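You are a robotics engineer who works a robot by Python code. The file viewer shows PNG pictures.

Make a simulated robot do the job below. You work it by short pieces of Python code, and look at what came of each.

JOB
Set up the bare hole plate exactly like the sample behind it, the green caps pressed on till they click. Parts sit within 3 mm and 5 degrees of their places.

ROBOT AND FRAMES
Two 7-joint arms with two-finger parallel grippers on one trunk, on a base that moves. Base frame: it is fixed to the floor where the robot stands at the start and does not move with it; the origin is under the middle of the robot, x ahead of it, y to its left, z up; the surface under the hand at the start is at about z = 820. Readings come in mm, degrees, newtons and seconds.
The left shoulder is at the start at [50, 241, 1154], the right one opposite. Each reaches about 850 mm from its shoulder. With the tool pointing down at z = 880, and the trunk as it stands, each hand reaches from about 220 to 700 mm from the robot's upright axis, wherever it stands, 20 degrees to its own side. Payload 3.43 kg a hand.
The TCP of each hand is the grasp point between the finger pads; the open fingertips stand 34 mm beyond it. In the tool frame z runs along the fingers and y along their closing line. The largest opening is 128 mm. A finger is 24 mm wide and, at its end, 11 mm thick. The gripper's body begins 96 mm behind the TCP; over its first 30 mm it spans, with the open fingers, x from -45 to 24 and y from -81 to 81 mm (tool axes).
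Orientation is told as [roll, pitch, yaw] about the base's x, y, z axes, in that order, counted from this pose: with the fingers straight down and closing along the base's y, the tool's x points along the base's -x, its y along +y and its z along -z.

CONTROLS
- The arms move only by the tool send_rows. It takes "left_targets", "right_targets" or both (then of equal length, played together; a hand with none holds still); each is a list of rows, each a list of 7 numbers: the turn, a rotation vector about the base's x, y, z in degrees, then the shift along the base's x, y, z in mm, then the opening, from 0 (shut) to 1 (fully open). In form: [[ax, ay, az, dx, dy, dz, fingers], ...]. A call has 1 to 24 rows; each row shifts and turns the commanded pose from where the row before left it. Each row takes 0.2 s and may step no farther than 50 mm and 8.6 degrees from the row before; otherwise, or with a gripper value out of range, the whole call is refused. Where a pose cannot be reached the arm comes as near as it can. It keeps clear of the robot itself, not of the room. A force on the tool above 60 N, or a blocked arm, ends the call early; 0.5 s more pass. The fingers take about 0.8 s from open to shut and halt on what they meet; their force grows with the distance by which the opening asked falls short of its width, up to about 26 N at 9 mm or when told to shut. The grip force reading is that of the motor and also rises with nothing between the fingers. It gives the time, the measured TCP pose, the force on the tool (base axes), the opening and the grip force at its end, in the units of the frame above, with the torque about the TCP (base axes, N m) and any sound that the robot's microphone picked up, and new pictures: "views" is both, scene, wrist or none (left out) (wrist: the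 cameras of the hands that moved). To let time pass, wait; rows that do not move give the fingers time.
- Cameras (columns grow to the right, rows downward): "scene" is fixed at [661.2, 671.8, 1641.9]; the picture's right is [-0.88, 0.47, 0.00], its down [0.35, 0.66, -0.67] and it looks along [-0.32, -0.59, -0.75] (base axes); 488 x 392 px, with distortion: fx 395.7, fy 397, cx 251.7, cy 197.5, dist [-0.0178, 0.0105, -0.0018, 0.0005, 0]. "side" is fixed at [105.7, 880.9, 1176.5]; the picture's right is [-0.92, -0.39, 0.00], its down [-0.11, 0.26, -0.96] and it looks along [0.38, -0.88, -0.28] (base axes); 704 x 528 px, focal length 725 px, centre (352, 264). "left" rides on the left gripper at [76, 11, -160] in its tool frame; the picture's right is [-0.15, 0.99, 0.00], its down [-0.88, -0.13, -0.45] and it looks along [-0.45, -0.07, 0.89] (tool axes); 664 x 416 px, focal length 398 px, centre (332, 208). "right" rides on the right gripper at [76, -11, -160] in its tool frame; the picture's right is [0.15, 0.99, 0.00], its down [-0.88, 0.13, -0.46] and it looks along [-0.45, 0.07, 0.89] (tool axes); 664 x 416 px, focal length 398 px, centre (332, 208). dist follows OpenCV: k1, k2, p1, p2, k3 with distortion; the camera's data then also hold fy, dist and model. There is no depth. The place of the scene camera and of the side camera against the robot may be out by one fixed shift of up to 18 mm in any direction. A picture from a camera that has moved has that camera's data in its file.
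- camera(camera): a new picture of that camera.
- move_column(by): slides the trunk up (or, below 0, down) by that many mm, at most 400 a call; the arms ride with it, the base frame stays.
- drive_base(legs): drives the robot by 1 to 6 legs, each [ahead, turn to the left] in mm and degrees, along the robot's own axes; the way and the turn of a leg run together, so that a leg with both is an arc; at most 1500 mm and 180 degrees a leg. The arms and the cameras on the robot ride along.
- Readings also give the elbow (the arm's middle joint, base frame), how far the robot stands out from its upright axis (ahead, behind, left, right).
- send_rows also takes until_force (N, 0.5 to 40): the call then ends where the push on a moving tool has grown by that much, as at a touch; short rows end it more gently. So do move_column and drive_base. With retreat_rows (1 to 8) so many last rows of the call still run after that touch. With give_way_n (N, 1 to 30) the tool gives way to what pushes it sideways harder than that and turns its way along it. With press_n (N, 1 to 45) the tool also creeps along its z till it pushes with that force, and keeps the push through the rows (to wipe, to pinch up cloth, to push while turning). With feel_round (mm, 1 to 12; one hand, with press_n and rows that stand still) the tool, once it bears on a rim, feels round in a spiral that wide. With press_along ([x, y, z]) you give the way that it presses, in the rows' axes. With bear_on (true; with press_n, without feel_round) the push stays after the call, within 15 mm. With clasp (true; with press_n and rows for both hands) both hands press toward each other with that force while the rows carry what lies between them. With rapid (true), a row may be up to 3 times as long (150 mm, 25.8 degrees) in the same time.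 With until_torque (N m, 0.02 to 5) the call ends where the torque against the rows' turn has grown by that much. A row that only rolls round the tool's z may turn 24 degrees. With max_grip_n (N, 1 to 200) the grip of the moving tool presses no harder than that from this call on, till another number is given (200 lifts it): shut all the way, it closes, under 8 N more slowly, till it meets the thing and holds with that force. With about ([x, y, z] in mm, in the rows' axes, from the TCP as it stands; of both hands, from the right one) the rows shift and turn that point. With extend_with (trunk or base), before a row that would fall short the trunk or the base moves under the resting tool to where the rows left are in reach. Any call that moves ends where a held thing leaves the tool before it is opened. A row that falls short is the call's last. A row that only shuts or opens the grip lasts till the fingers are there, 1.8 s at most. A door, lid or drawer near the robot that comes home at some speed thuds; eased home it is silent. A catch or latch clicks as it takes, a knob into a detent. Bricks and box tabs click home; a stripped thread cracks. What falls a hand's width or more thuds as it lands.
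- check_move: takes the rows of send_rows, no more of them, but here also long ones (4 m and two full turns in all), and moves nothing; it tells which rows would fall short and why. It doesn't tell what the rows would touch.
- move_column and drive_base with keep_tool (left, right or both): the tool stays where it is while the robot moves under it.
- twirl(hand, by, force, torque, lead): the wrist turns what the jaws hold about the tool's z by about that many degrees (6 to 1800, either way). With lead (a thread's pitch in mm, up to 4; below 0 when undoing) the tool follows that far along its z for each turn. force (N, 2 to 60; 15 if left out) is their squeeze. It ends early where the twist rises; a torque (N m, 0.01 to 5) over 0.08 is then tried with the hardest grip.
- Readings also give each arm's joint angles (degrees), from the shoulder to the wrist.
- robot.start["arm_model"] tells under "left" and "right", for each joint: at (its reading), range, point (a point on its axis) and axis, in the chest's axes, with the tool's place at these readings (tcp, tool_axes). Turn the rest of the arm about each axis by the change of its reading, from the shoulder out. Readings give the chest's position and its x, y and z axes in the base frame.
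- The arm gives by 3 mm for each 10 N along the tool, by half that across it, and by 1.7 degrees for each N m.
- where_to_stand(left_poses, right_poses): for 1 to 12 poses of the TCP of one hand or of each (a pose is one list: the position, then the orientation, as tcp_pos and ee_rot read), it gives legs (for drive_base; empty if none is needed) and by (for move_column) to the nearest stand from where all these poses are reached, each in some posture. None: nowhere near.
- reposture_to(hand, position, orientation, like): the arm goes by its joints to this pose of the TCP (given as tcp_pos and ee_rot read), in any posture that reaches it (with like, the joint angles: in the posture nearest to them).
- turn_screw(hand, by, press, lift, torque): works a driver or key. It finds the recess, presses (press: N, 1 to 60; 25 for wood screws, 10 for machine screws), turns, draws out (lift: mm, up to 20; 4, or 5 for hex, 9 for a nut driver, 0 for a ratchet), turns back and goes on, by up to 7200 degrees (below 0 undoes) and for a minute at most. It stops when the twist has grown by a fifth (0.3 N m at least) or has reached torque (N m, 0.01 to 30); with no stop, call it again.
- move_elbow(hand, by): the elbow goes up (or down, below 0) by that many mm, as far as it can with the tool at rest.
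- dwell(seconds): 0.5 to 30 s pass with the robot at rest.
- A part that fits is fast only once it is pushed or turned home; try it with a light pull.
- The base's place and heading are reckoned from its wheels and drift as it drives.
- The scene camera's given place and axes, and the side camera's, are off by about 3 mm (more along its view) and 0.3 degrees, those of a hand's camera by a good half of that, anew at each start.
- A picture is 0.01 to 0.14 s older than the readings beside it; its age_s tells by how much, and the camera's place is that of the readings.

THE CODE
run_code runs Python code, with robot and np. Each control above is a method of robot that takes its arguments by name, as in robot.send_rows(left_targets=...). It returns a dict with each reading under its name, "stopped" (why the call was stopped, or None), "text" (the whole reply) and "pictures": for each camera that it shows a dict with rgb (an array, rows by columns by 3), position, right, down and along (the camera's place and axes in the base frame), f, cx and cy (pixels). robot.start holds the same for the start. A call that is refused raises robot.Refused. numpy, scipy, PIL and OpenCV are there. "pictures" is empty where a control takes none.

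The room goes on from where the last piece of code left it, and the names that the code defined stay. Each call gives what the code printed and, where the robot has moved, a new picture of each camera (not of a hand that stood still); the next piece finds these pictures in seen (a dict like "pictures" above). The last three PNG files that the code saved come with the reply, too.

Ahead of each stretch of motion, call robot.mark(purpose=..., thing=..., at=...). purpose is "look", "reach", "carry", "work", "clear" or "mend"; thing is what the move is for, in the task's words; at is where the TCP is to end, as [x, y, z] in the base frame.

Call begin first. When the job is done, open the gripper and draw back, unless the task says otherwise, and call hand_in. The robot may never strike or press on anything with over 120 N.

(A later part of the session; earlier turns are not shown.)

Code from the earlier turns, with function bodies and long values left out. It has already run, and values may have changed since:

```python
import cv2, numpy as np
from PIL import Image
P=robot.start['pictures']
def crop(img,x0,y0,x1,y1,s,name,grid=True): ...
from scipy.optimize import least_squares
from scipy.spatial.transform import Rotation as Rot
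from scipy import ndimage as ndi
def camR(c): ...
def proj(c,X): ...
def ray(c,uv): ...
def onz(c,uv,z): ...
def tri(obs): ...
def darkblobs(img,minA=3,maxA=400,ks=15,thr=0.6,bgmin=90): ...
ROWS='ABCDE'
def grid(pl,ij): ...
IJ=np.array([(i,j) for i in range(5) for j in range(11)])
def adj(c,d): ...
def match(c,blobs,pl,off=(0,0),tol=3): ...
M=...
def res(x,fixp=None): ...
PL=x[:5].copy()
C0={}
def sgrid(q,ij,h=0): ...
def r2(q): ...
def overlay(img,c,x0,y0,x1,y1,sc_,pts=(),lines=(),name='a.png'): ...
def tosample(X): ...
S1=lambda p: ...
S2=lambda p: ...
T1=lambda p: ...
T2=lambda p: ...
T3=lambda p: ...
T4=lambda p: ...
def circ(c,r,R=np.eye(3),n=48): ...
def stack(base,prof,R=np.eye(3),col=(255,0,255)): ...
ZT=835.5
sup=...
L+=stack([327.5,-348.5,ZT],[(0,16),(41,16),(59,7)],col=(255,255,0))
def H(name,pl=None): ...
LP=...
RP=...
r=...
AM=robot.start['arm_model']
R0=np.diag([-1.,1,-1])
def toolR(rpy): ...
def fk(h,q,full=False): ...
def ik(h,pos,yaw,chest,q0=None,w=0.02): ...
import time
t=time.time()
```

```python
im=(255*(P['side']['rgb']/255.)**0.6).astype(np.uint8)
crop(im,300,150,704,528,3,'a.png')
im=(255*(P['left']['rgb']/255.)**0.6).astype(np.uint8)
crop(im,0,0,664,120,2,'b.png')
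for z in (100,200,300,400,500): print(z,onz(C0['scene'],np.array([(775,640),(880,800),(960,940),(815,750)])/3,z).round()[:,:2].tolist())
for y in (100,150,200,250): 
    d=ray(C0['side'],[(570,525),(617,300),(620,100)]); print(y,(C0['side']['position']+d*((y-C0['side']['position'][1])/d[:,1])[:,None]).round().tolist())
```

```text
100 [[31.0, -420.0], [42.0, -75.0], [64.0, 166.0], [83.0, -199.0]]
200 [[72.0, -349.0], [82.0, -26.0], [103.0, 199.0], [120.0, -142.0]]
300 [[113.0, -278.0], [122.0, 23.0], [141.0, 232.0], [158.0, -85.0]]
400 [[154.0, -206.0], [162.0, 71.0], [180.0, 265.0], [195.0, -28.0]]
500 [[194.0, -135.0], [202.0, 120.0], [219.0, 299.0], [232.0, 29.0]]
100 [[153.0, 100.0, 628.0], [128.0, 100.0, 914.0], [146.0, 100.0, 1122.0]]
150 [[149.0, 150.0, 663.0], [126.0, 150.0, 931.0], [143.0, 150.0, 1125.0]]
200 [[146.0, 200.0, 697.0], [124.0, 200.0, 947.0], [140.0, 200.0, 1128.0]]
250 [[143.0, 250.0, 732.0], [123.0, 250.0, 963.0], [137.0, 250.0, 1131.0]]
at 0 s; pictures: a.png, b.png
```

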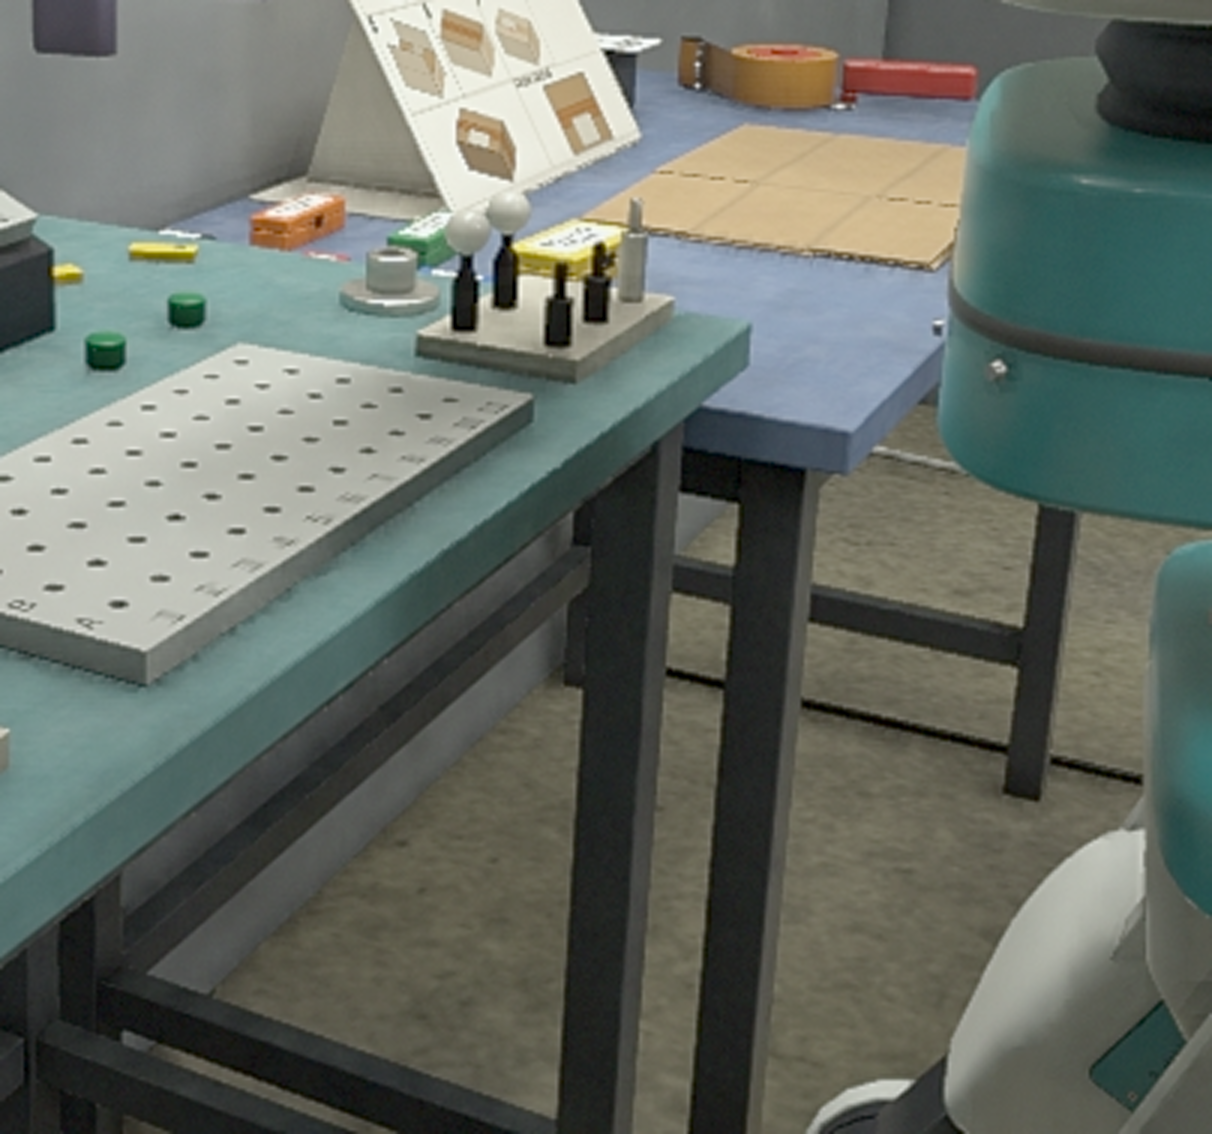

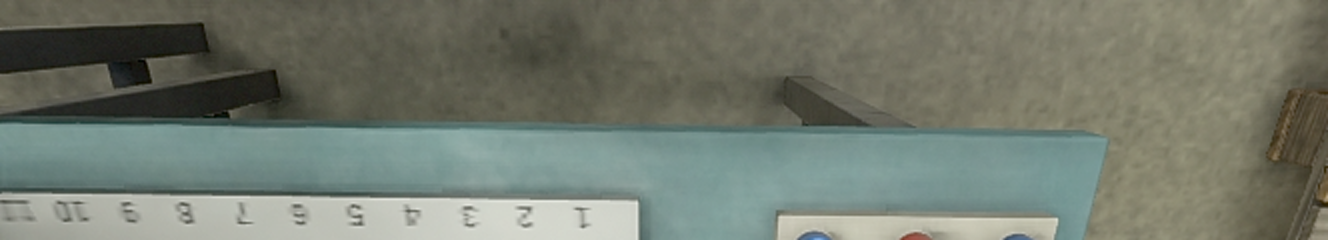

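```python
LAST=robot.start
def chk(h,poses,dx=0):
    p=np.array(LAST[h+'_tcp_pos']); yaw=LAST[h+'_ee_rot'][2]; rows=[]
    for x,y,z,w in poses:
        t=np.array([x-dx,y,z]); rows.append([0,0,w-yaw,*(t-p),0.35]); p=t; yaw=w
    r=robot.check_move(**{h+'_targets':rows}); print(h,r['text'])
for dx in (50,65):
    print('dx',dx)
    chk('left',[(449,410,950,10),(449,410,874,10),(557,393,950,10),(557,393,874,10),(429,-128,960,10),(429,-128,885,10),(676,212,950,81),(676,212,868,81),(592,38,857,90),(476,168,900,81)],dx)
    chk('right',[(328,-348,960,-9),(328,-348,890,-9),(345,-240,960,-9),(345,-240,880,-9),(476,168,950,-9),(476,168,880,-9),(389,0,880,-9),(600,-250,950,-100),(681,-289,920,-131),(681,-289,857,-131),(631,-381,857,-165),(457,50,900,-99)],dx)
print(onz(C0['scene'],np.array([(400,890),(158,958)])/3,821.5))
```

```text
dx 50
left left hand would fall short: row 5, 6, 7 (row 5: the arm would meet the other arm; short by 103.0 mm and 0.0 degrees; another posture of the arm reaches the last pose; with extend_with the robot looks for a place from which the rows are in reach)
right right hand would fall short: row 5, 6, 7 (row 5: the arm would meet the other arm; short by 59.0 mm and 0.0 degrees; another posture of the arm reaches the last pose; with extend_with the robot looks for a place from which the rows are in reach)
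dx 65
left left hand would fall short: row 5, 6, 7 (row 5: the arm would meet the other arm; short by 98.0 mm and 0.0 degrees; another posture of the arm reaches the last pose; with extend_with the robot looks for a place from which the rows are in reach)
right right hand would fall short: row 5, 6, 7 (row 5: the arm would meet the other arm; short by 65.0 mm and 0.0 degrees; another posture of the arm reaches the last pose; with extend_with the robot looks for a place from which the rows are in reach)
[[690.07 173.57 821.5 ]
 [860.91 143.74 821.5 ]]
at 0 s; pictures: scene, side
```

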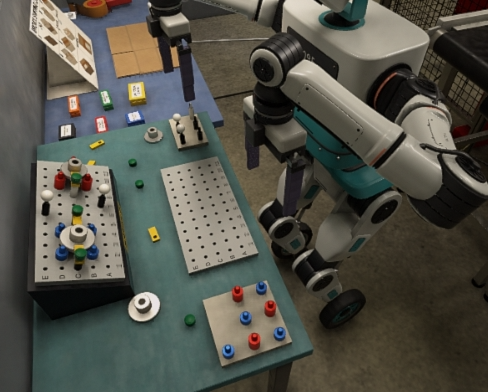

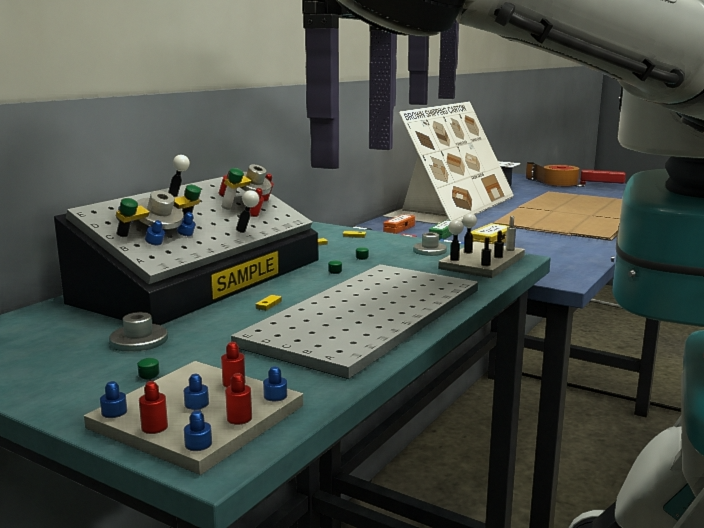

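```python
def chk2(Lp,Rp,dx=0):
    kw={}
    n=max(len(Lp),len(Rp))
    for h,poses in (('left',Lp),('right',Rp)):
        if not poses: continue
        poses=list(poses)+[poses[-1]]*(n-len(poses))
        p=np.array(LAST[h+'_tcp_pos']); yaw=LAST[h+'_ee_rot'][2]; rows=[]
        for x,y,z,w in poses:
            t=np.array([x-dx,y,z]); rows.append([0,0,w-yaw,*(t-p),0.35]); p=t; yaw=w
        kw[h+'_targets']=rows
    print(robot.check_move(**kw)['text'])
for dx in (45,55,65):
    print('dx',dx)
    chk2([(449,410,950,10),(449,410,874,10),(557,393,950,10),(557,393,874,10),(429,-128,960,10),(429,-128,885,10),(676,212,950,81),(676,212,868,81),(592,38,857,90),(476,168,900,81)],[(370,-380,1000,-9)],dx)
    chk2([(500,420,1000,10)],[(328,-348,960,-9),(328,-348,890,-9),(345,-240,960,-9),(345,-240,880,-9),(476,168,950,-9),(476,168,880,-9),(389,0,880,-9),(600,-250,950,-100),(681,-289,920,-131),(681,-289,857,-131),(631,-381,857,-165),(457,50,900,-99)],dx)
```

```text
dx 45
every row is in reach
right hand would fall short: row 5, 6 (row 5: the arm would meet the robot's body; short by 11.0 mm and 0.0 degrees; another posture of the arm reaches the last pose; with extend_with the robot looks for a place from which the rows are in reach)
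dx 55
every row is in reach
right hand would fall short: row 5, 6 (row 5: the arm would meet the robot's body; short by 8.0 mm and 0.0 degrees; another posture of the arm reaches the last pose; with extend_with the robot looks for a place from which the rows are in reach)
dx 65
every row is in reach
right hand would fall short: row 5, 6 (row 5: the arm would meet the robot's body; short by 3.0 mm and 0.0 degrees; another posture of the arm reaches the last pose; with extend_with the robot looks for a place from which the rows are in reach)
at 0 s; pictures: scene, side
```

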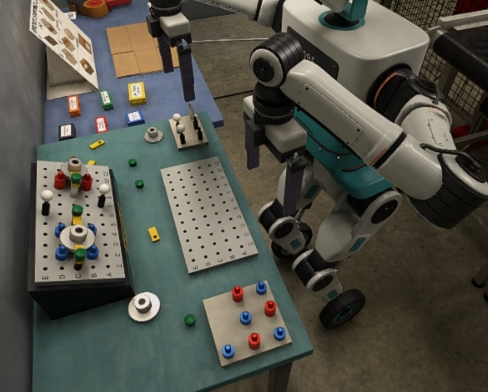

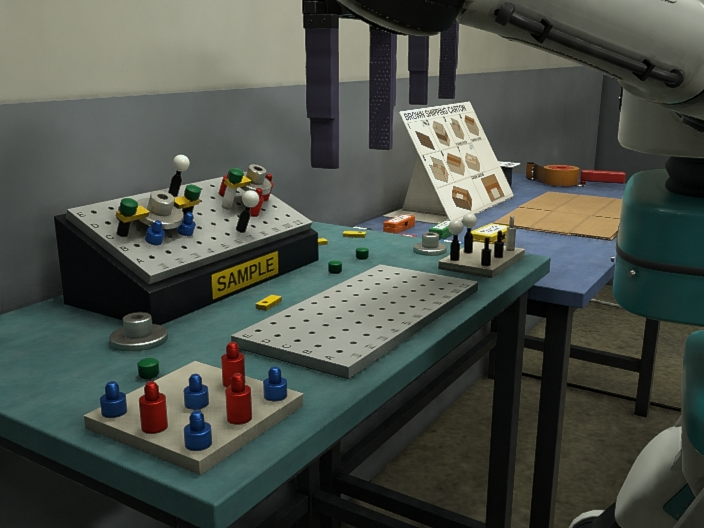

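```python
LOG=[]; SH=[]   # readings, hand-camera shots
def pos(h): return np.array(LAST[h+'_tcp_pos'],float)
def rotm(h,r=None): return Rot.from_euler('xyz',(r or LAST)[h+'_ee_rot'],degrees=True)
def brief(r,h):
    print(h,'t',r['time_s'],'pos',r[h+'_tcp_pos'],'rot',r[h+'_ee_rot'],'F',r[h+'_contact_force'],'M',r[h+'_moment'],'w',r[h+'_gripper_width'],'gf',r[h+'_grip_force'],'stopped:',r['stopped'])
    known=('left_','right_','time_s','trunk travel','robot x','stands out','chest ')
    ex=[l for l in r['text'].split('\n') if l and not l.startswith(known)]
    if ex: print('   ',' | '.join(ex)[:700])
def send(show=None,**kw):
    global LAST
    kw.setdefault('views','none')
    r=robot.send_rows(**kw); LAST=r; LOG.append((kw,{k:v for k,v in r.items() if k!='pictures'}))
    for h in ('left','right'):
        if h+'_targets' in kw: brief(r,h)
    return r
def dense(pts,blend):
    pts=[np.array(p,float) for p in pts]; out=[pts[0]]
    if np.isscalar(blend): blend=[blend]*len(pts)
    for i in range(1,len(pts)-1):
        a,b,c=pts[i-1],pts[i],pts[i+1]
        la,lc=np.linalg.norm(b-a),np.linalg.norm(c-b)
        bl=blend[i-1]; bl=(bl,bl) if np.isscalar(bl) else bl
        ra=min(bl[0],la*(0.5 if i>1 else 1)); rc=min(bl[1],lc*(0.5 if i<len(pts)-2 else 1))
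        p0=b+(a-b)/la*ra; p2=b+(c-b)/lc*rc
        for t in np.linspace(0,1,25): out.append((1-t)**2*p0+2*t*(1-t)*b+t*t*p2)
    out.append(pts[-1]); out=np.array(out)
    s=np.r_[0,np.cumsum(np.linalg.norm(np.diff(out,axis=0),axis=1))]
    return out,s
def profile(L,n,acc):
    k=np.arange(n); lim=np.minimum(k+0.7,n-k-0.3)*acc
    if lim.sum()<=L: st=lim*L/lim.sum()
    else:
        lo,hi=0,200
        for _ in range(40):
            m=(lo+hi)/2
            if np.minimum(lim,m).sum()<L: lo=m
            else: hi=m
        st=np.minimum(lim,hi)
    return np.cumsum(st)/st.sum()*L
def plan(h,way,yaw,g,blend=40,vmax=44,acc=11,n=None,turn=(0.0,1.0),gspan=(0,1),g0=None,tilt=(0,0)):
    """rows along rounded waypoints; the turn and the opening run on the way (fractions of the rows)"""
    p0=pos(h); out,s=dense([p0]+list(way),blend); L=s[-1]
    r0=rotm(h); y0=LAST[h+'_ee_rot'][2]
    dy=(yaw-y0+180)%360-180
    rv=np.degrees((Rot.from_euler('xyz',[tilt[0],tilt[1],yaw],degrees=True)*r0.inv()).as_rotvec())
    ang=np.linalg.norm(rv)
    nn=n
    if nn is None:
        nn=2
        while True:
            k=np.arange(nn)
            if np.minimum(np.minimum(k+0.7,nn-k-0.3)*acc,vmax).sum()>=L and ang*1.25/(nn*(turn[1]-turn[0]))<=8.3: break
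            nn+=1
    ss=profile(L,nn,acc)
    Pp=np.stack([np.interp(ss,s,out[:,i]) for i in range(3)],1)
    d=np.diff(np.r_[[p0],Pp],axis=0)
    u=np.clip((np.arange(nn+1)/nn-turn[0])/(turn[1]-turn[0]),0,1); w=0.5*u+0.5*(3*u*u-2*u**3)
    rr=np.diff(w)[:,None]*rv
    if g0 is None: g0=GR[h]
    u=np.clip((np.arange(1,nn+1)/nn-gspan[0])/(gspan[1]-gspan[0]),0,1)
    gg=g0+(g-g0)*u
    return np.round(np.c_[rr,d,gg],3).tolist()
GR={'left':1.0,'right':1.0}
def run(h,rows,**kw):
    GR[h]=rows[-1][6]
    return send(**{h+'_targets':rows},**kw)
def shot(h,tag=''):
    r=robot.camera(camera=h); c=r['pictures'][h]; c=dict(c)
    if h in('left','right'):
        c['tcp']=pos(h); c['Rt']=rotm(h).as_matrix()@R0; c['hand']=h; c['tag']=tag; SH.append(c)
    return c
chk2([(486,293,930,10),(486,293,878,10),(449,410,950,10),(449,410,874,10),(557,393,950,10),(557,393,874,10),(429,-128,940,10),(429,-128,878,10),(409,-64,878,10),(468,-74,878,10)],[(328,-348,960,-9)],0)
chk2([(560,330,960,40)],[(328,-348,960,-9),(328,-348,890,-9),(345,-240,960,-9),(345,-240,880,-9),(457,50,950,-9),(457,50,880,-9),(389,0,880,-9),(512,10,880,-9)],0)
chk2([(620,380,960,40)],[(345,-240,960,-9)]*0+[(440,-200,960,-9),(476,168,950,-9),(476,168,880,-9),(600,-250,950,-100),(681,-289,920,-131),(681,-289,857,-131),(631,-381,857,-165),(457,50,900,-99),(443,-39,910,-99)],85)
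r=robot.camera(camera='left'); print(r.keys(), r['text'][:600])
```

```text
every row is in reach
every row is in reach
every row is in reach
dict_keys(['stopped', 'text', 'taken', 'pictures']) taken
at 0 s; pictures: scene, side
```

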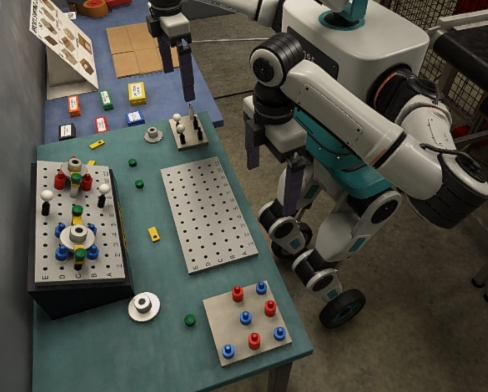

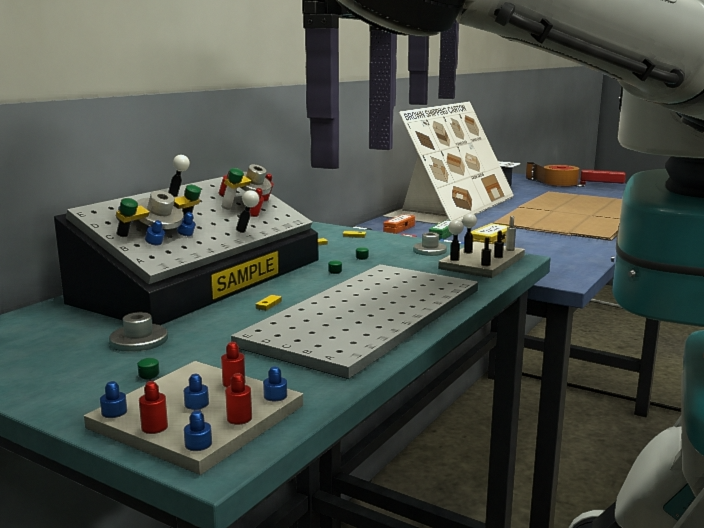

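```python
for h in ('left','right'):
    c=dict(P[h]); c['tcp']=pos(h); c['Rt']=rotm(h).as_matrix()@R0; c['hand']=h; c['tag']='start'; SH.append(c)
robot.mark(purpose='reach',thing='red support',at=[486,293,878])
n=11
a=plan('left',[(486,293,975),(486,293,930)],10,0.34,blend=[(120,40)],n=n)
b=plan('right',[(328,-348,995),(328,-348,950)],-9,0.27,blend=[(120,40)],n=n)
print(np.array(a)); print(np.linalg.norm(np.array(b)[:,3:6],axis=1))
GR.update(left=0.34,right=0.27)
r=send(left_targets=a,right_targets=b)
print(r['text'])
cl=shot('left','hover red3'); cr=shot('right','hover grey')
```

```text
[[  0.01   0.01   0.56   4.64   2.79  -5.47   0.94]
 [  0.01   0.01   0.77  11.28   6.78 -13.29   0.88]
 [  0.01   0.01   0.92  14.14   8.5  -16.66   0.82]
 [  0.01   0.01   1.03  14.06   8.45 -16.75   0.76]
 [  0.01   0.01   1.1   13.71   8.24 -17.14   0.7 ]
 [  0.01   0.01   1.12  13.18   7.92 -17.7    0.64]
 [  0.01   0.01   1.1   12.41   7.46 -18.43   0.58]
 [  0.01   0.01   1.03  11.22   6.74 -19.44   0.52]
 [  0.01   0.01   0.92   9.     5.41 -20.93   0.46]
 [  0.01   0.01   0.77   3.76   2.26 -18.1    0.4 ]
 [  0.01   0.01   0.56   0.1    0.06  -7.7    0.34]]
[ 7.7  18.7  29.7  35.8  35.8  35.8  35.8  35.77 29.61 18.57  7.7 ]
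left t 2.6 pos [482.6, 293.3, 930.9] rot [0.0, 0.2, 9.8] F [0.6, 0.3, -0.5] M [0.01, -0.03, 0.01] w 43.0 gf 0.0 stopped: None
    left joints allow a turn about the tool's z of: [40.0, -300.0] | right joints allow a turn about the tool's z of: [290.0, -40.0]
right t 2.6 pos [327.3, -347.5, 948.2] rot [0.1, 0.1, -8.8] F [0.2, -0.1, 0.3] M [-0.02, -0.01, -0.01] w 34.3 gf 0.0 stopped: None
    left joints allow a turn about the tool's z of: [40.0, -300.0] | right joints allow a turn about the tool's z of: [290.0, -40.0]
time_s: 2.6
left_tcp_pos: [482.6, 293.3, 930.9]
left_ee_rot: [0.0, 0.2, 9.8]
left_contact_force: [0.6, 0.3, -0.5]
left_moment: [0.01, -0.03, 0.01]
left_gripper_width: 43.0
left_grip_force: 0.0
left_joint angles: [94.5, 53.6, -94.0, 95.9, -87.2, 89.6, -127.9]
left_elbow: [248.6, 482.1, 1172.0]
right_tcp_pos: [327.3, -347.5, 948.2]
right_ee_rot: [0.1, 0.1, -8.8]
right_contact_force: [0.2, -0.1, 0.3]
right_moment: [-0.02, -0.01, -0.01]
right_gripper_width: 34.3
right_grip_force: 0.0
right_joint angles: [99.5, 83.4, -93.5, 128.7, -85.2, 94.1, -125.8]
right_elbow: [107.1, -545.8, 1160.1]
left joints allow a turn about the tool's z of: [40.0, -300.0]
right joints allow a turn about the tool's z of: [290.0, -40.0]
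trunk travel left (down, up): [-325.0, 76.0]
robot x, y, heading: [3.5, -1.4, 0.0]
stands out: [533.0, 280.0, 543.0, 610.0]
chest position: [-0.2, 0.4, 1153.3]
chest axes: [[1.0, 0.0, 0.0001], [0.0, 1.0, 0.0001], [-0.0001, -0.0001, 1.0]]
at 3 s; pictures: scene, right, left, side
```

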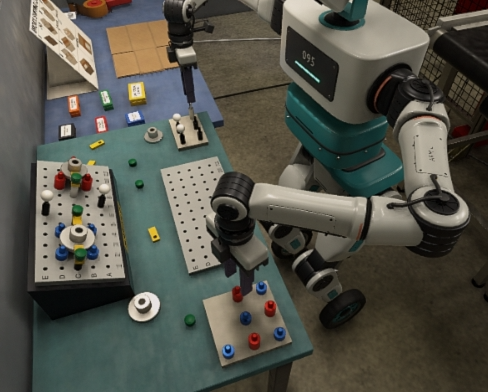

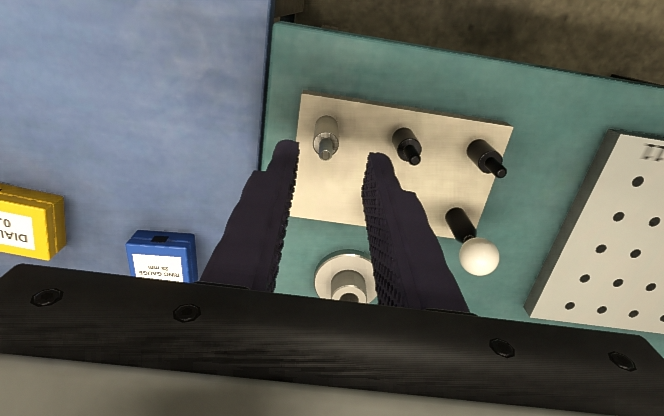

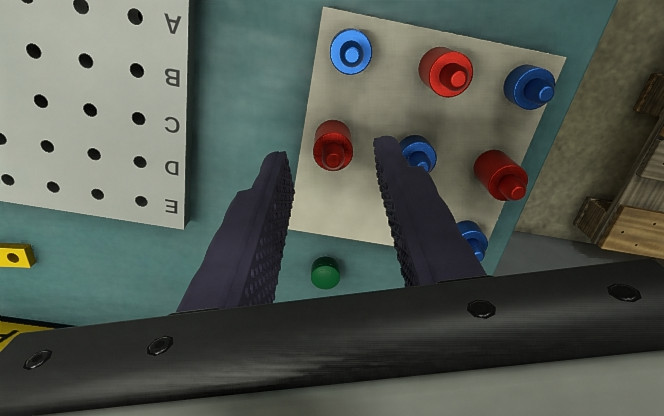

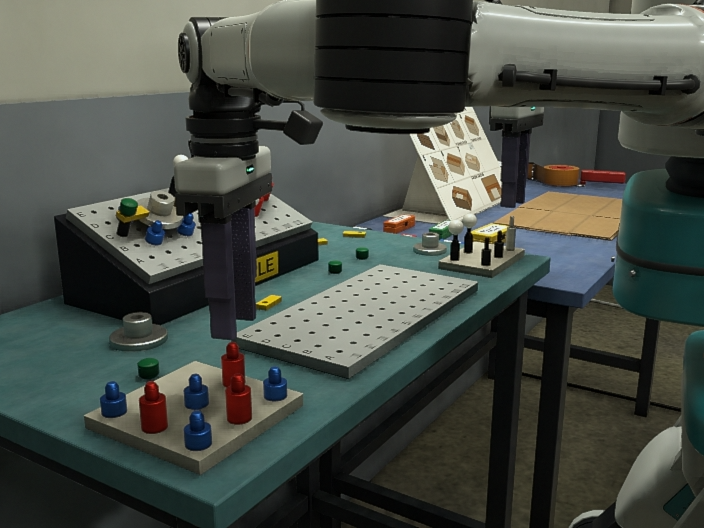

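```python
def sample_img(img,uv):
    uv=np.asarray(uv)
    return np.stack([ndi.map_coordinates(img[...,k].astype(float),[uv[...,1]-0.5,uv[...,0]-0.5],order=1,mode='nearest') for k in range(3)],-1)
def holes(c,pl,search=5.0,verbose=False):
    """centres of free holes: rows of i,j,u,v"""
    img=c['rgb']; Hh,W=img.shape[:2]; out=[]; st=0.25
    g1=np.arange(-10,10.01,st); gx,gy=np.meshgrid(g1,g1)
    for ij in IJ:
        X=grid(pl,ij)[0].copy(); X0=X.copy(); ok=True
        if (X-c['position'])@c['along']<50: continue
        for it in range(3):
            pts=np.stack([X[0]+gx,X[1]+gy,0*gx+X[2]],-1).reshape(-1,3)
            uv=proj(c,pts).reshape(*gx.shape,2)
            rr=np.hypot(gx,gy); inn=rr<7.5
            if uv[inn][:,0].min()<1 or uv[inn][:,0].max()>W-1 or uv[inn][:,1].min()<1 or uv[inn][:,1].max()>Hh-1: ok=False;break
            g=sample_img(img,uv).mean(2)
            ring=g[(rr>5.5)&(rr<7.5)]
            bg=np.percentile(ring,60); 
            if bg<60: ok=False;break
            fg=np.percentile(g[rr<(9 if it==0 else 2.8)],8 if it==0 else 85)
            if fg>0.7*bg: ok=False;break
            w=np.clip(((bg-g)/(bg-fg)-0.25)/0.5,0,1)*(rr<(9.5 if it==0 else 6.0))
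            if w.sum()<1: ok=False;break
            X[0]+=(w*gx).sum()/w.sum(); X[1]+=(w*gy).sum()/w.sum()
        if not ok or np.linalg.norm(X-X0)>search: continue
        dia=2*np.sqrt(w.sum()*st*st/np.pi)
        cov=np.cov(np.stack([gx.ravel(),gy.ravel()]),aweights=w.ravel()); ev=np.sqrt(np.linalg.eigvalsh(cov))
        if ring.min()<0.68*bg or ev[1]/ev[0]>1.2 or not 7<dia<9.3: continue
        out.append([*ij,*proj(c,X)[0],dia])
    return np.array(out).reshape(-1,5)
MOUNT={'left':np.zeros(6),'right':np.zeros(6)}
def mounted(c,m=None):
    """camera with the mount correction (given in the camera's own axes)"""
    m=MOUNT[c['hand']] if m is None else m
    R=camR(c); return adj(c,np.r_[m[:3]@R,m[3:]@R])
def plate_from(c,pl=None,free=(0,1,2,3)):
    pl=np.array(PL if pl is None else pl,float); cm=mounted(c)
    for it in range(2):
        hs=holes(cm,pl)
        if len(hs)<3: return None,hs,None
        def f(x):
            p=pl.copy(); p[list(free)]=x; return (proj(cm,grid(p,hs[:,:2]))-hs[:,2:4]).ravel()
        s=least_squares(f,pl[list(free)],loss='soft_l1',f_scale=0.3); pl[list(free)]=s.x
    c['holes']=hs
    return pl,hs,s.fun.std()
for c in SH:
    pl,hs,e=plate_from(c); print(c['hand'],c['tag'],pl,len(hs),e,hs[:,4].mean(), 'cam in tool',(c['position']-c['tcp'])@c['Rt'])
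```

```text
left start [451.8   20.55 837.63  -8.96  30.  ] 45 0.05467640575907733 8.085689575882988 cam in tool [  76.8    11.15 -161.15]
right start [452.85  19.09 835.22  -9.21  30.  ] 50 0.052270559009576015 8.16372983746509 cam in tool [  74.6  -10.6 -159.2]
left hover red3 [453.03  19.14 837.13  -9.02  30.  ] 13 0.030101900515923603 8.350465939008636 cam in tool [  73.89    9.01 -159.74]
right hover grey [454.01  19.47 834.66  -9.27  30.  ] 10 0.029746700970405545 8.217463296162816 cam in tool [  74.34  -10.28 -159.49]
at 3 s; pictures: none, as the robot has not moved
```

```python
def camtool(h):
    s=1 if h=='left' else -1
    # camera axes in the tool frame, from the stated look direction
    return None
for c in SH:
    Rc=camR(c); print(c['hand'],c['tag'],'axes in tool',np.round(Rc@c['Rt'],4).tolist())
for h,off in (('left',[76,11,-160]),('right',[76,-11,-160])):
    T=[]
    for c,r in zip([c for c in SH if c['hand']==h],[robot.start,LAST]):
        t=c['position']-c['Rt']@off
        f,Rf=fk(h,r[h+'_joint angles']); f=np.array(r['chest axes']).T@f+r['chest position']
        T.append([c['tcp'],t,f]); print(h,c['tag'],'read',c['tcp'],'from cam',t,'fk',f)
    T=np.array(T); print('delta',T[1]-T[0]); print('cmd',np.array(LOG[0][0][h+'_targets'])[:,3:6].sum(0))
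```

```text
left start axes in tool [[-0.1456, 0.9893, -0.0001], [-0.8813, -0.1297, -0.4543], [-0.4495, -0.0661, 0.8908]]
right start axes in tool [[0.1456, 0.9893, -0.0001], [-0.8812, 0.1296, -0.4546], [-0.4498, 0.0663, 0.8907]]
left hover red3 axes in tool [[-0.1436, 0.9896, -0.0001], [-0.8811, -0.1279, -0.4553], [-0.4506, -0.0653, 0.8903]]
right hover grey axes in tool [[0.1468, 0.9892, 0.0], [-0.8816, 0.1308, -0.4536], [-0.4487, 0.0666, 0.8912]]
left start read [ 378.5  228.4 1101.6] from cam [ 377.7   228.55 1102.75] fk [ 376.86  228.3  1101.29]
left hover red3 read [482.6 293.3 930.9] from cam [485.01 291.7  930.64] fk [483.78 292.68 929.21]
delta [[ 104.1    64.9  -170.7 ]
 [ 107.31   63.15 -172.12]
 [ 106.91   64.38 -172.08]]
cmd [ 107.5   64.6 -171.6]
right start read [ 413.8 -148.8 1132. ] from cam [ 415.2 -148.4 1131.2] fk [ 414.21 -148.55 1130.58]
right hover grey read [ 327.3 -347.5  948.2] from cam [ 329.05 -347.04  947.69] fk [ 327.72 -347.07  947.49]
delta [[ -86.5  -198.7  -183.8 ]
 [ -86.15 -198.64 -183.51]
 [ -86.48 -198.52 -183.09]]
cmd [ -85.8 -199.2 -182. ]
at 3 s; pictures: none, as the robot has not moved
```

```python
from matplotlib.path import Path as MPath
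```

```text
Traceback (most recent call last):
  File "code18", line 2, in <module>
    from matplotlib.path import Path as MPath
ModuleNotFoundError: No module named 'matplotlib'
at 3 s; pictures: none, as the robot has not moved
```

```python
def axes_in_tool(h):
    s=1 if h=='left' else -1
    A=np.array([[-0.1455*s,0.9893,0],[-0.8813,-0.1296*s,-0.4545],[-0.4497,-0.0662*s,0.8907]]); u,_,vt=np.linalg.svd(A); return u@vt
OFF={'left':np.array([76.,11,-160]),'right':np.array([76.,-11,-160])}
def tool_of(c):
    Rt=camR(c).T@axes_in_tool(c['hand']); return c['position']-Rt@OFF[c['hand']],Rt
def ballprof(hc,r,n=13): 
    t=np.linspace(-1.35,1.5,n); return [(hc+r*np.sin(a),2*r*np.cos(a)) for a in t]
PROF={'blue':[[(0,24),(16,24)],[(16,13),(25,13),(31,7.5)]],
      'red':[[(0,24),(30,24)],[(30,13),(39,13),(45,7.5)]],
      'black':[[(0,15),(25,15)],[(25,7),(44,7)]],
      'grey':[[(0,15),(39,15)],[(39,7),(58,7)]],
      'ball':[[(0,15),(28,15),(34,7)],[(34,7),(46,7)],ballprof(56,12)],
      'cap':[[(0,22),(14,22),(15.5,16)]],
      'bigfl':[[(0,70),(8,70)],[(8,34),(31,34)]],
      'smallfl':[[(0,60),(8,60)],[(8,30),(31,30)]]}
def contour(c,base,prof,R=np.eye(3),n=72):
    """3D points on the silhouette (relative to base) and their outward picture normals"""
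    hulls=[]
    for seg in prof:
        X=np.concatenate([circ(R@[0,0,h],d/2,R,n)[:-1] for h,d in seg]); uv=proj(c,X+base)
        idx=cv2.convexHull(uv.astype(np.float32),returnPoints=False).ravel(); hulls.append((X[idx],uv[idx]))
    Xs=[];Ns=[]
    for k,(X,uv) in enumerate(hulls):
        cen=uv.mean(0)
        seg=np.linalg.norm(np.roll(uv,-1,0)-uv,axis=1); s=np.r_[0,np.cumsum(seg)]
        for t in np.arange(0,s[-1],1.0):
            i=min(np.searchsorted(s,t,side='right')-1,len(X)-1); j=(i+1)%len(X); f=(t-s[i])/max(seg[i],1e-9)
            p=uv[i]*(1-f)+uv[j]*f
            if any(cv2.pointPolygonTest(u2.astype(np.float32),(float(p[0]),float(p[1])),True)>-1.5 for m,(_,u2) in enumerate(hulls) if m!=k): continue
            d=(uv[j]-uv[i])/max(seg[i],1e-9); nn=np.array([d[1],-d[0]])
            if nn@(p-cen)<0: nn=-nn
            Xs.append(X[i]*(1-f)+X[j]*f);Ns.append(nn)
    return np.array(Xs),np.array(Ns)
def finger_mask(c,width,grow=1.0):
    T,Rt=tool_of(c); m=np.zeros(c['rgb'].shape[:2],np.uint8)
    for s in (1,-1):
        for (z0,z1,t0,t1,xw) in ((34,4,11,12,12),(4,-96,15,24,13)):
            X=np.array([[x*(xw+grow),s*(width/2+y),z] for x in(-1,1) for z,tt in((z0+grow,t0),(z1,t1)) for y in(-grow,tt+grow)])
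            uv=proj(c,T+X@Rt.T)-0.5; cv2.fillConvexPoly(m,np.round(cv2.convexHull(uv.astype(np.float32))).astype(np.int32),1)
    X=np.array([[x,y,z] for x in(-45,25) for y in(-85,85) for z in(-95,-115)]); uv=proj(c,T+X@Rt.T)
    cv2.fillConvexPoly(m,np.round(cv2.convexHull(uv.astype(np.float32))).astype(np.int32),1)
    return m>0
def edge_search(img,uv,N,rng,fn=None):
    t=np.arange(-rng-1,rng+1.01,0.25)
    T=np.stack([-N[:,1],N[:,0]],1)
    S=sum(sample_img(img,uv[:,None,:]+t[None,:,None]*N[:,None,:]+k*T[:,None,:]) for k in(-0.7,0,0.7))/3
    if fn is None: G=np.linalg.norm(S[:,4:]-S[:,:-4],axis=2)
    else: F=fn(S); G=-(F[:,4:]-F[:,:-4])
    G=ndi.gaussian_filter1d(G,1.5,axis=1); tt=t[2:-2]
    k=np.clip(G.argmax(1),1,len(tt)-2); i=np.arange(len(k))
    a,b,cc=G[i,k-1],G[i,k],G[i,k+1]; den=a-2*b+cc
    off=tt[k]+0.25*np.clip(np.where(den<-1e-9,0.5*(a-cc)/np.where(den<-1e-9,den,-1),0),-1,1)
    good=(G.argmax(1)>0)&(G.argmax(1)<len(tt)-1)&(b>8)
    return off,good,b
lum=lambda S:S.mean(-1)
FN={'red':lambda S:S[...,0]*0.5-S[...,1]*0.75-S[...,2]*0.25,'blue':lambda S:0.4*S[...,2]-S[...,0]*0.8-S[...,1]*0.3,'black':lambda S:-lum(S),'cap':lambda S:0.3*S[...,1]-S[...,2]*0.8-0.4*S[...,0]}
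def fit_round(cs,base,kind,free=(0,1),R=np.eye(3),masks=None,prof=None,rngs=(5,3,2,1.5),fn='auto',keep=None):
    cs=cs if isinstance(cs,list) else [cs]; base=np.array(base,float); prof=prof or PROF[kind]
    fn=FN.get(kind) if fn=='auto' else fn; free=list(free)
    for rng in rngs:
        D=[]
        for n,c in enumerate(cs):
            X,N=contour(c,base,prof,R); uv=proj(c,X+base)
            Hh,W=c['rgb'].shape[:2]
            ok=(uv[:,0]>3)&(uv[:,0]<W-3)&(uv[:,1]>3)&(uv[:,1]<Hh-3)
            if keep is not None: ok&=keep(X)
            if masks is not None and masks[n] is not None:
                for k in(-1.5,0,1.5):
                    q=np.clip((uv+k*N).astype(int),0,[W-1,Hh-1]); ok&=~masks[n][q[:,1],q[:,0]]
            X,N,uv=X[ok],N[ok],uv[ok]
            if len(X)==0: continue
            off,good,b=edge_search(c['rgb'],uv,N,rng,fn)
            D.append((c,X[good],N[good],(uv+off[:,None]*N)[good]))
        def f(x):
            b=base.copy(); b[free]=x[:-1]
            return np.concatenate([((proj(c,X+b)-q)*N).sum(1)+x[-1] for c,X,N,q in D]+[[x[-1]*1.0]])
        s=least_squares(f,np.r_[base[free],0],loss='cauchy',f_scale=0.4); base[free]=s.x[:-1]
    return base,dict(n=len(s.fun),mad=round(float(np.median(abs(s.fun))),2),grow=round(float(s.x[-1]),2))
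def outline(c,items,name='a.png',box=None,sc_=5,lines=(),pts=(),mask=None,gam=0.8):
    img=(255*(c['rgb']/255.)**gam).astype(np.uint8)
    UV=[proj(c,contour(c,np.array(it[0],float),PROF[it[1]] if isinstance(it[1],str) else it[1],*(it[2:]))[0]+it[0]) for it in items]
    if box is None:
        a=np.concatenate(UV); box=(max(0,int(a[:,0].min())-45),max(0,int(a[:,1].min())-35),int(a[:,0].max())+45,int(a[:,1].max())+35)
    x0,y0,x1,y1=box
    im=cv2.resize(img[y0:y1,x0:x1],None,fx=sc_,fy=sc_,interpolation=cv2.INTER_CUBIC).copy()
    for uv in UV:
        for u,v in ((uv-[x0,y0])*sc_-0.5)[::2]: cv2.circle(im,(int(round(u)),int(round(v))),1,(255,255,0),-1)
    for X,col in lines:
        uv=(proj(c,X)-[x0,y0])*sc_-0.5; cv2.polylines(im,[np.round(uv*16).astype(np.int32)],False,col,1,cv2.LINE_AA,4)
    for X in pts:
        u,v=(proj(c,X)[0]-[x0,y0])*sc_-0.5; cv2.drawMarker(im,(int(round(u)),int(round(v))),(255,0,255),cv2.MARKER_CROSS,8)
    if mask is not None:
        mm=cv2.resize(mask[y0:y1,x0:x1].astype(np.uint8),None,fx=sc_,fy=sc_,interpolation=cv2.INTER_NEAREST)
        cn,_=cv2.findContours(mm,cv2.RETR_LIST,cv2.CHAIN_APPROX_NONE); cv2.drawContours(im,cn,-1,(0,255,255),1)
    if name: Image.fromarray(im).save(name)
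    return im
mk=finger_mask(cl,43); items=[]
for k,p in sup.items():
    if k=='blue1':continue
    b,i=fit_round(cl,[*p,835.5],k[:-1],masks=[mk]); print(k,b,i); items.append((b,k[:-1]))
b,i=fit_round(cl,[599.1,289.5,821.5],'cap',masks=[mk]); print('cap',b,i); items.append((b,'cap'))
outline(cl,items,'a.png',box=(220,10,580,310),sc_=4,mask=mk)
mk=finger_mask(cr,34.3); items=[]
for k,p in [('black',(345.5,-240)),('black',(336.5,-294.2)),('grey',(327.5,-348.5)),('ball',(399.35,-249.8))]:
    b,i=fit_round(cr,[*p,835.5],k,masks=[mk]); print(k,b,i); items.append((b,k))
outline(cr,items,'b.png',box=(230,80,530,310),sc_=5,mask=mk)
print(tool_of(cl)[0],tool_of(cr)[0])
```

```text
blue2 [494.79 346.62 835.5 ] {'n': 72, 'mad': 0.06, 'grow': -0.26}
blue3 [449.2  409.29 835.5 ] {'n': 137, 'mad': 0.05, 'grow': -0.31}
blue4 [432.05 300.98 835.5 ] {'n': 143, 'mad': 0.11, 'grow': -0.1}
red1 [503.4  400.78 835.5 ] {'n': 152, 'mad': 0.08, 'grow': -0.34}
red2 [440.59 355.12 835.5 ] {'n': 165, 'mad': 0.06, 'grow': -0.29}
red3 [486.17 292.32 835.5 ] {'n': 145, 'mad': 0.07, 'grow': -0.29}
cap [600.74 289.49 821.5 ] {'n': 82, 'mad': 0.14, 'grow': 0.3}
black [ 344.77 -242.62  835.5 ] {'n': 115, 'mad': 0.11, 'grow': 0.35}
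black [ 336.   -296.51  835.5 ] {'n': 100, 'mad': 0.11, 'grow': 0.37}
grey [ 327.26 -350.3   835.5 ] {'n': 103, 'mad': 0.16, 'grow': 0.64}
ball [ 398.39 -251.54  835.5 ] {'n': 154, 'mad': 0.09, 'grow': 0.17}
[485.16 291.87 930.71] [ 328.89 -346.95  947.61]
at 3 s; pictures: a.png, b.png
```

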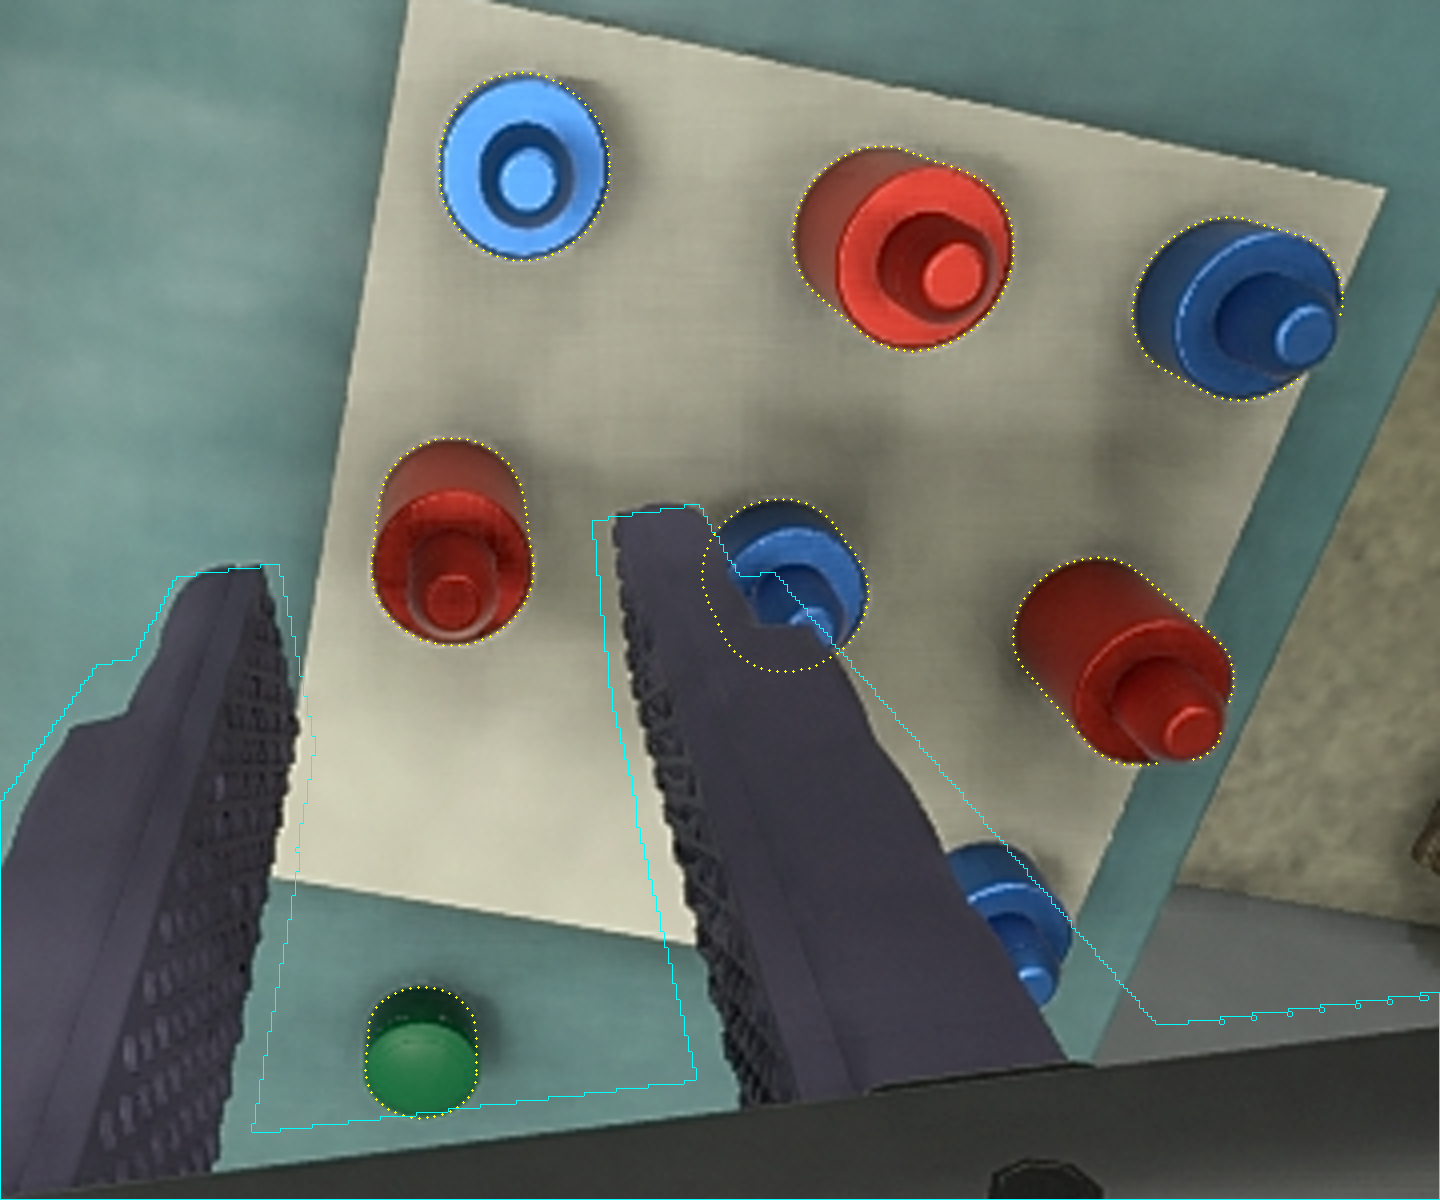

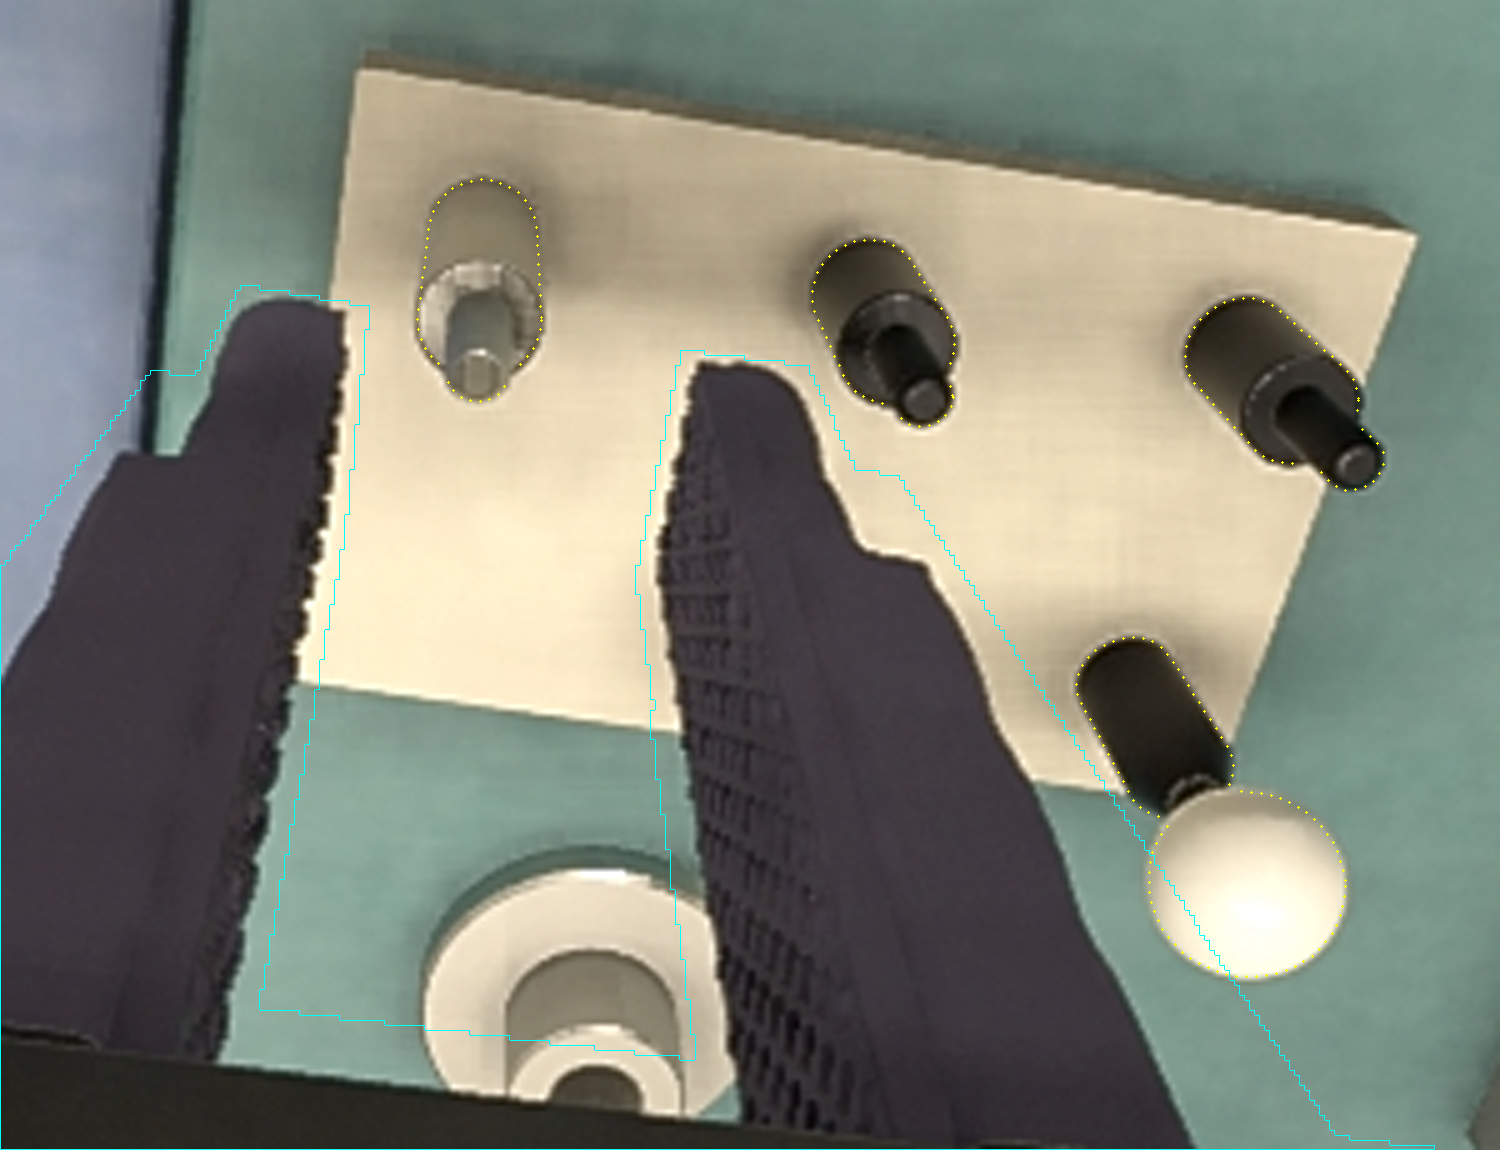

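```python
PL=np.array([452.8,19.8,836.0,-9.1,30.0])
def fit_mount(h):
    cs=[c for c in SH if c['hand']==h and len(c.get('holes',[]))>=4 and not c.get('skip')]
    def f(x):
        r=list(x[:3]/1.7)+list(x[3:6]/0.17)
        for n,c in enumerate(cs):
            d=x[6+6*n:12+6*n]; r+=list(d[:3]/0.4)+list(d[3:]/0.06)
            r+=list((proj(adj(mounted(c,x[:6]),d),grid(PL,c['holes'][:,:2]))-c['holes'][:,2:4]).ravel()/0.1)
        return np.array(r)
    s=least_squares(f,np.zeros(6+6*len(cs)),loss='soft_l1'); MOUNT[h]=s.x[:6]; return s.x.reshape(-1,6)
def anchor(c,quiet=False,sp=1.5,sr=0.12):
    cm=mounted(c); d=np.zeros(6)
    for it in range(2):
        hs=holes(adj(cm,d),PL)
        if len(hs)<3:
            if not quiet: print('  no anchor',len(hs))
            return cm
        def f(x): return np.r_[(proj(adj(cm,x),grid(PL,hs[:,:2]))-hs[:,2:4]).ravel()/0.1,x[:3]/sp,x[3:]/sr]
        s=least_squares(f,d,loss='soft_l1'); d=s.x
    c['holes']=hs
    if not quiet: print('  anchor',len(hs),'holes, shift',d,'rms',round(float(s.fun[:-6].std()*0.1),3))
    return adj(cm,d)
for h in('left','right'): print(fit_mount(h))
A=[anchor(c) for c in SH]
# re-anchor the fixed cameras to the same world
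for k in ('scene','side'):
    s=least_squares(lambda x:np.r_[(proj(adj(C0[k],x),grid(PL,M[k][:,:2]))-M[k][:,2:]).ravel()/0.1,x[:3]/1.5,x[3:]/0.05],np.zeros(6)); C0[k]=adj(C0[k],s.x); print(k,s.x)
PART={}
m0=finger_mask(SH[0],127.8);m2=finger_mask(SH[2],43)
for k,p in sup.items():
    b,i=fit_round([A[0],A[2],C0['side'],C0['scene']],[*p,835.5],k[:-1],free=(0,1,2),masks=[m0,m2,None,None],rngs=(2,1.5)); print(k,b,i); PART[k]=b
m1=finger_mask(SH[1],127.8);m3=finger_mask(SH[3],34.3)
for n,k,p in [('black1','black',(345,-241)),('black2','black',(336.5,-295)),('grey','grey',(327.5,-349)),('ball1','ball',(399,-250)),('ball2','ball',(390.4,-304))]:
    b,i=fit_round([A[1],A[3],C0['side']],[*p,835.5],k,free=(0,1,2),masks=[m1,m3,None],rngs=(3,2,1.5)); print(n,b,i); PART[n]=b
print(tool_of(A[2])[0],tool_of(A[3])[0])
```

```text
[[-0.09 -0.51  1.19 -0.1   0.02  0.1 ]
 [ 0.23 -0.66 -0.34 -0.   -0.04 -0.03]
 [-0.32  0.45  0.23  0.    0.02  0.02]]
[[ 0.34 -0.34 -0.76 -0.11  0.04 -0.09]
 [ 0.03  0.13 -0.11  0.   -0.01  0.01]
 [-0.08 -0.1   0.14 -0.    0.    0.  ]]
  anchor 45 holes, shift [ 0.23 -0.67 -0.36 -0.   -0.04 -0.03] rms 0.035
  anchor 50 holes, shift [-0.04  0.15 -0.12  0.   -0.02  0.01] rms 0.046
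  anchor 13 holes, shift [-0.35  0.49  0.22 -0.01  0.02  0.02] rms 0.016
  anchor 10 holes, shift [-0.03 -0.18  0.32 -0.01  0.02  0.01] rms 0.022
scene [-0.13 -0.07 -0.75 -0.01 -0.    0.01]
side [-0.09 -0.11 -0.54  0.    0.    0.01]
blue1 [558.18 392.87 834.1 ] {'n': 178, 'mad': 0.09, 'grow': -0.23}
blue2 [495.12 347.3  834.1 ] {'n': 245, 'mad': 0.1, 'grow': -0.21}
blue3 [449.51 410.23 834.04] {'n': 330, 'mad': 0.09, 'grow': -0.26}
blue4 [432.17 301.66 834.18] {'n': 347, 'mad': 0.13, 'grow': -0.14}
red1 [503.81 401.63 834.07] {'n': 329, 'mad': 0.1, 'grow': -0.29}
red2 [440.79 355.92 834.01] {'n': 361, 'mad': 0.09, 'grow': -0.28}
red3 [486.45 292.92 833.97] {'n': 358, 'mad': 0.1, 'grow': -0.28}
black1 [ 345.04 -241.52  834.5 ] {'n': 194, 'mad': 0.19, 'grow': 0.35}
black2 [ 336.16 -295.89  834.76] {'n': 159, 'mad': 0.18, 'grow': 0.3}
grey [ 327.52 -349.99  834.57] {'n': 170, 'mad': 0.32, 'grow': 0.46}
ball1 [ 399.53 -250.06  834.12] {'n': 332, 'mad': 0.17, 'grow': 0.26}
ball2 [ 390.65 -303.94  834.54] {'n': 190, 'mad': 0.21, 'grow': 0.06}
[485.11 292.38 929.74] [ 328.48 -346.66  948.57]
at 3 s; pictures: none, as the robot has not moved
```

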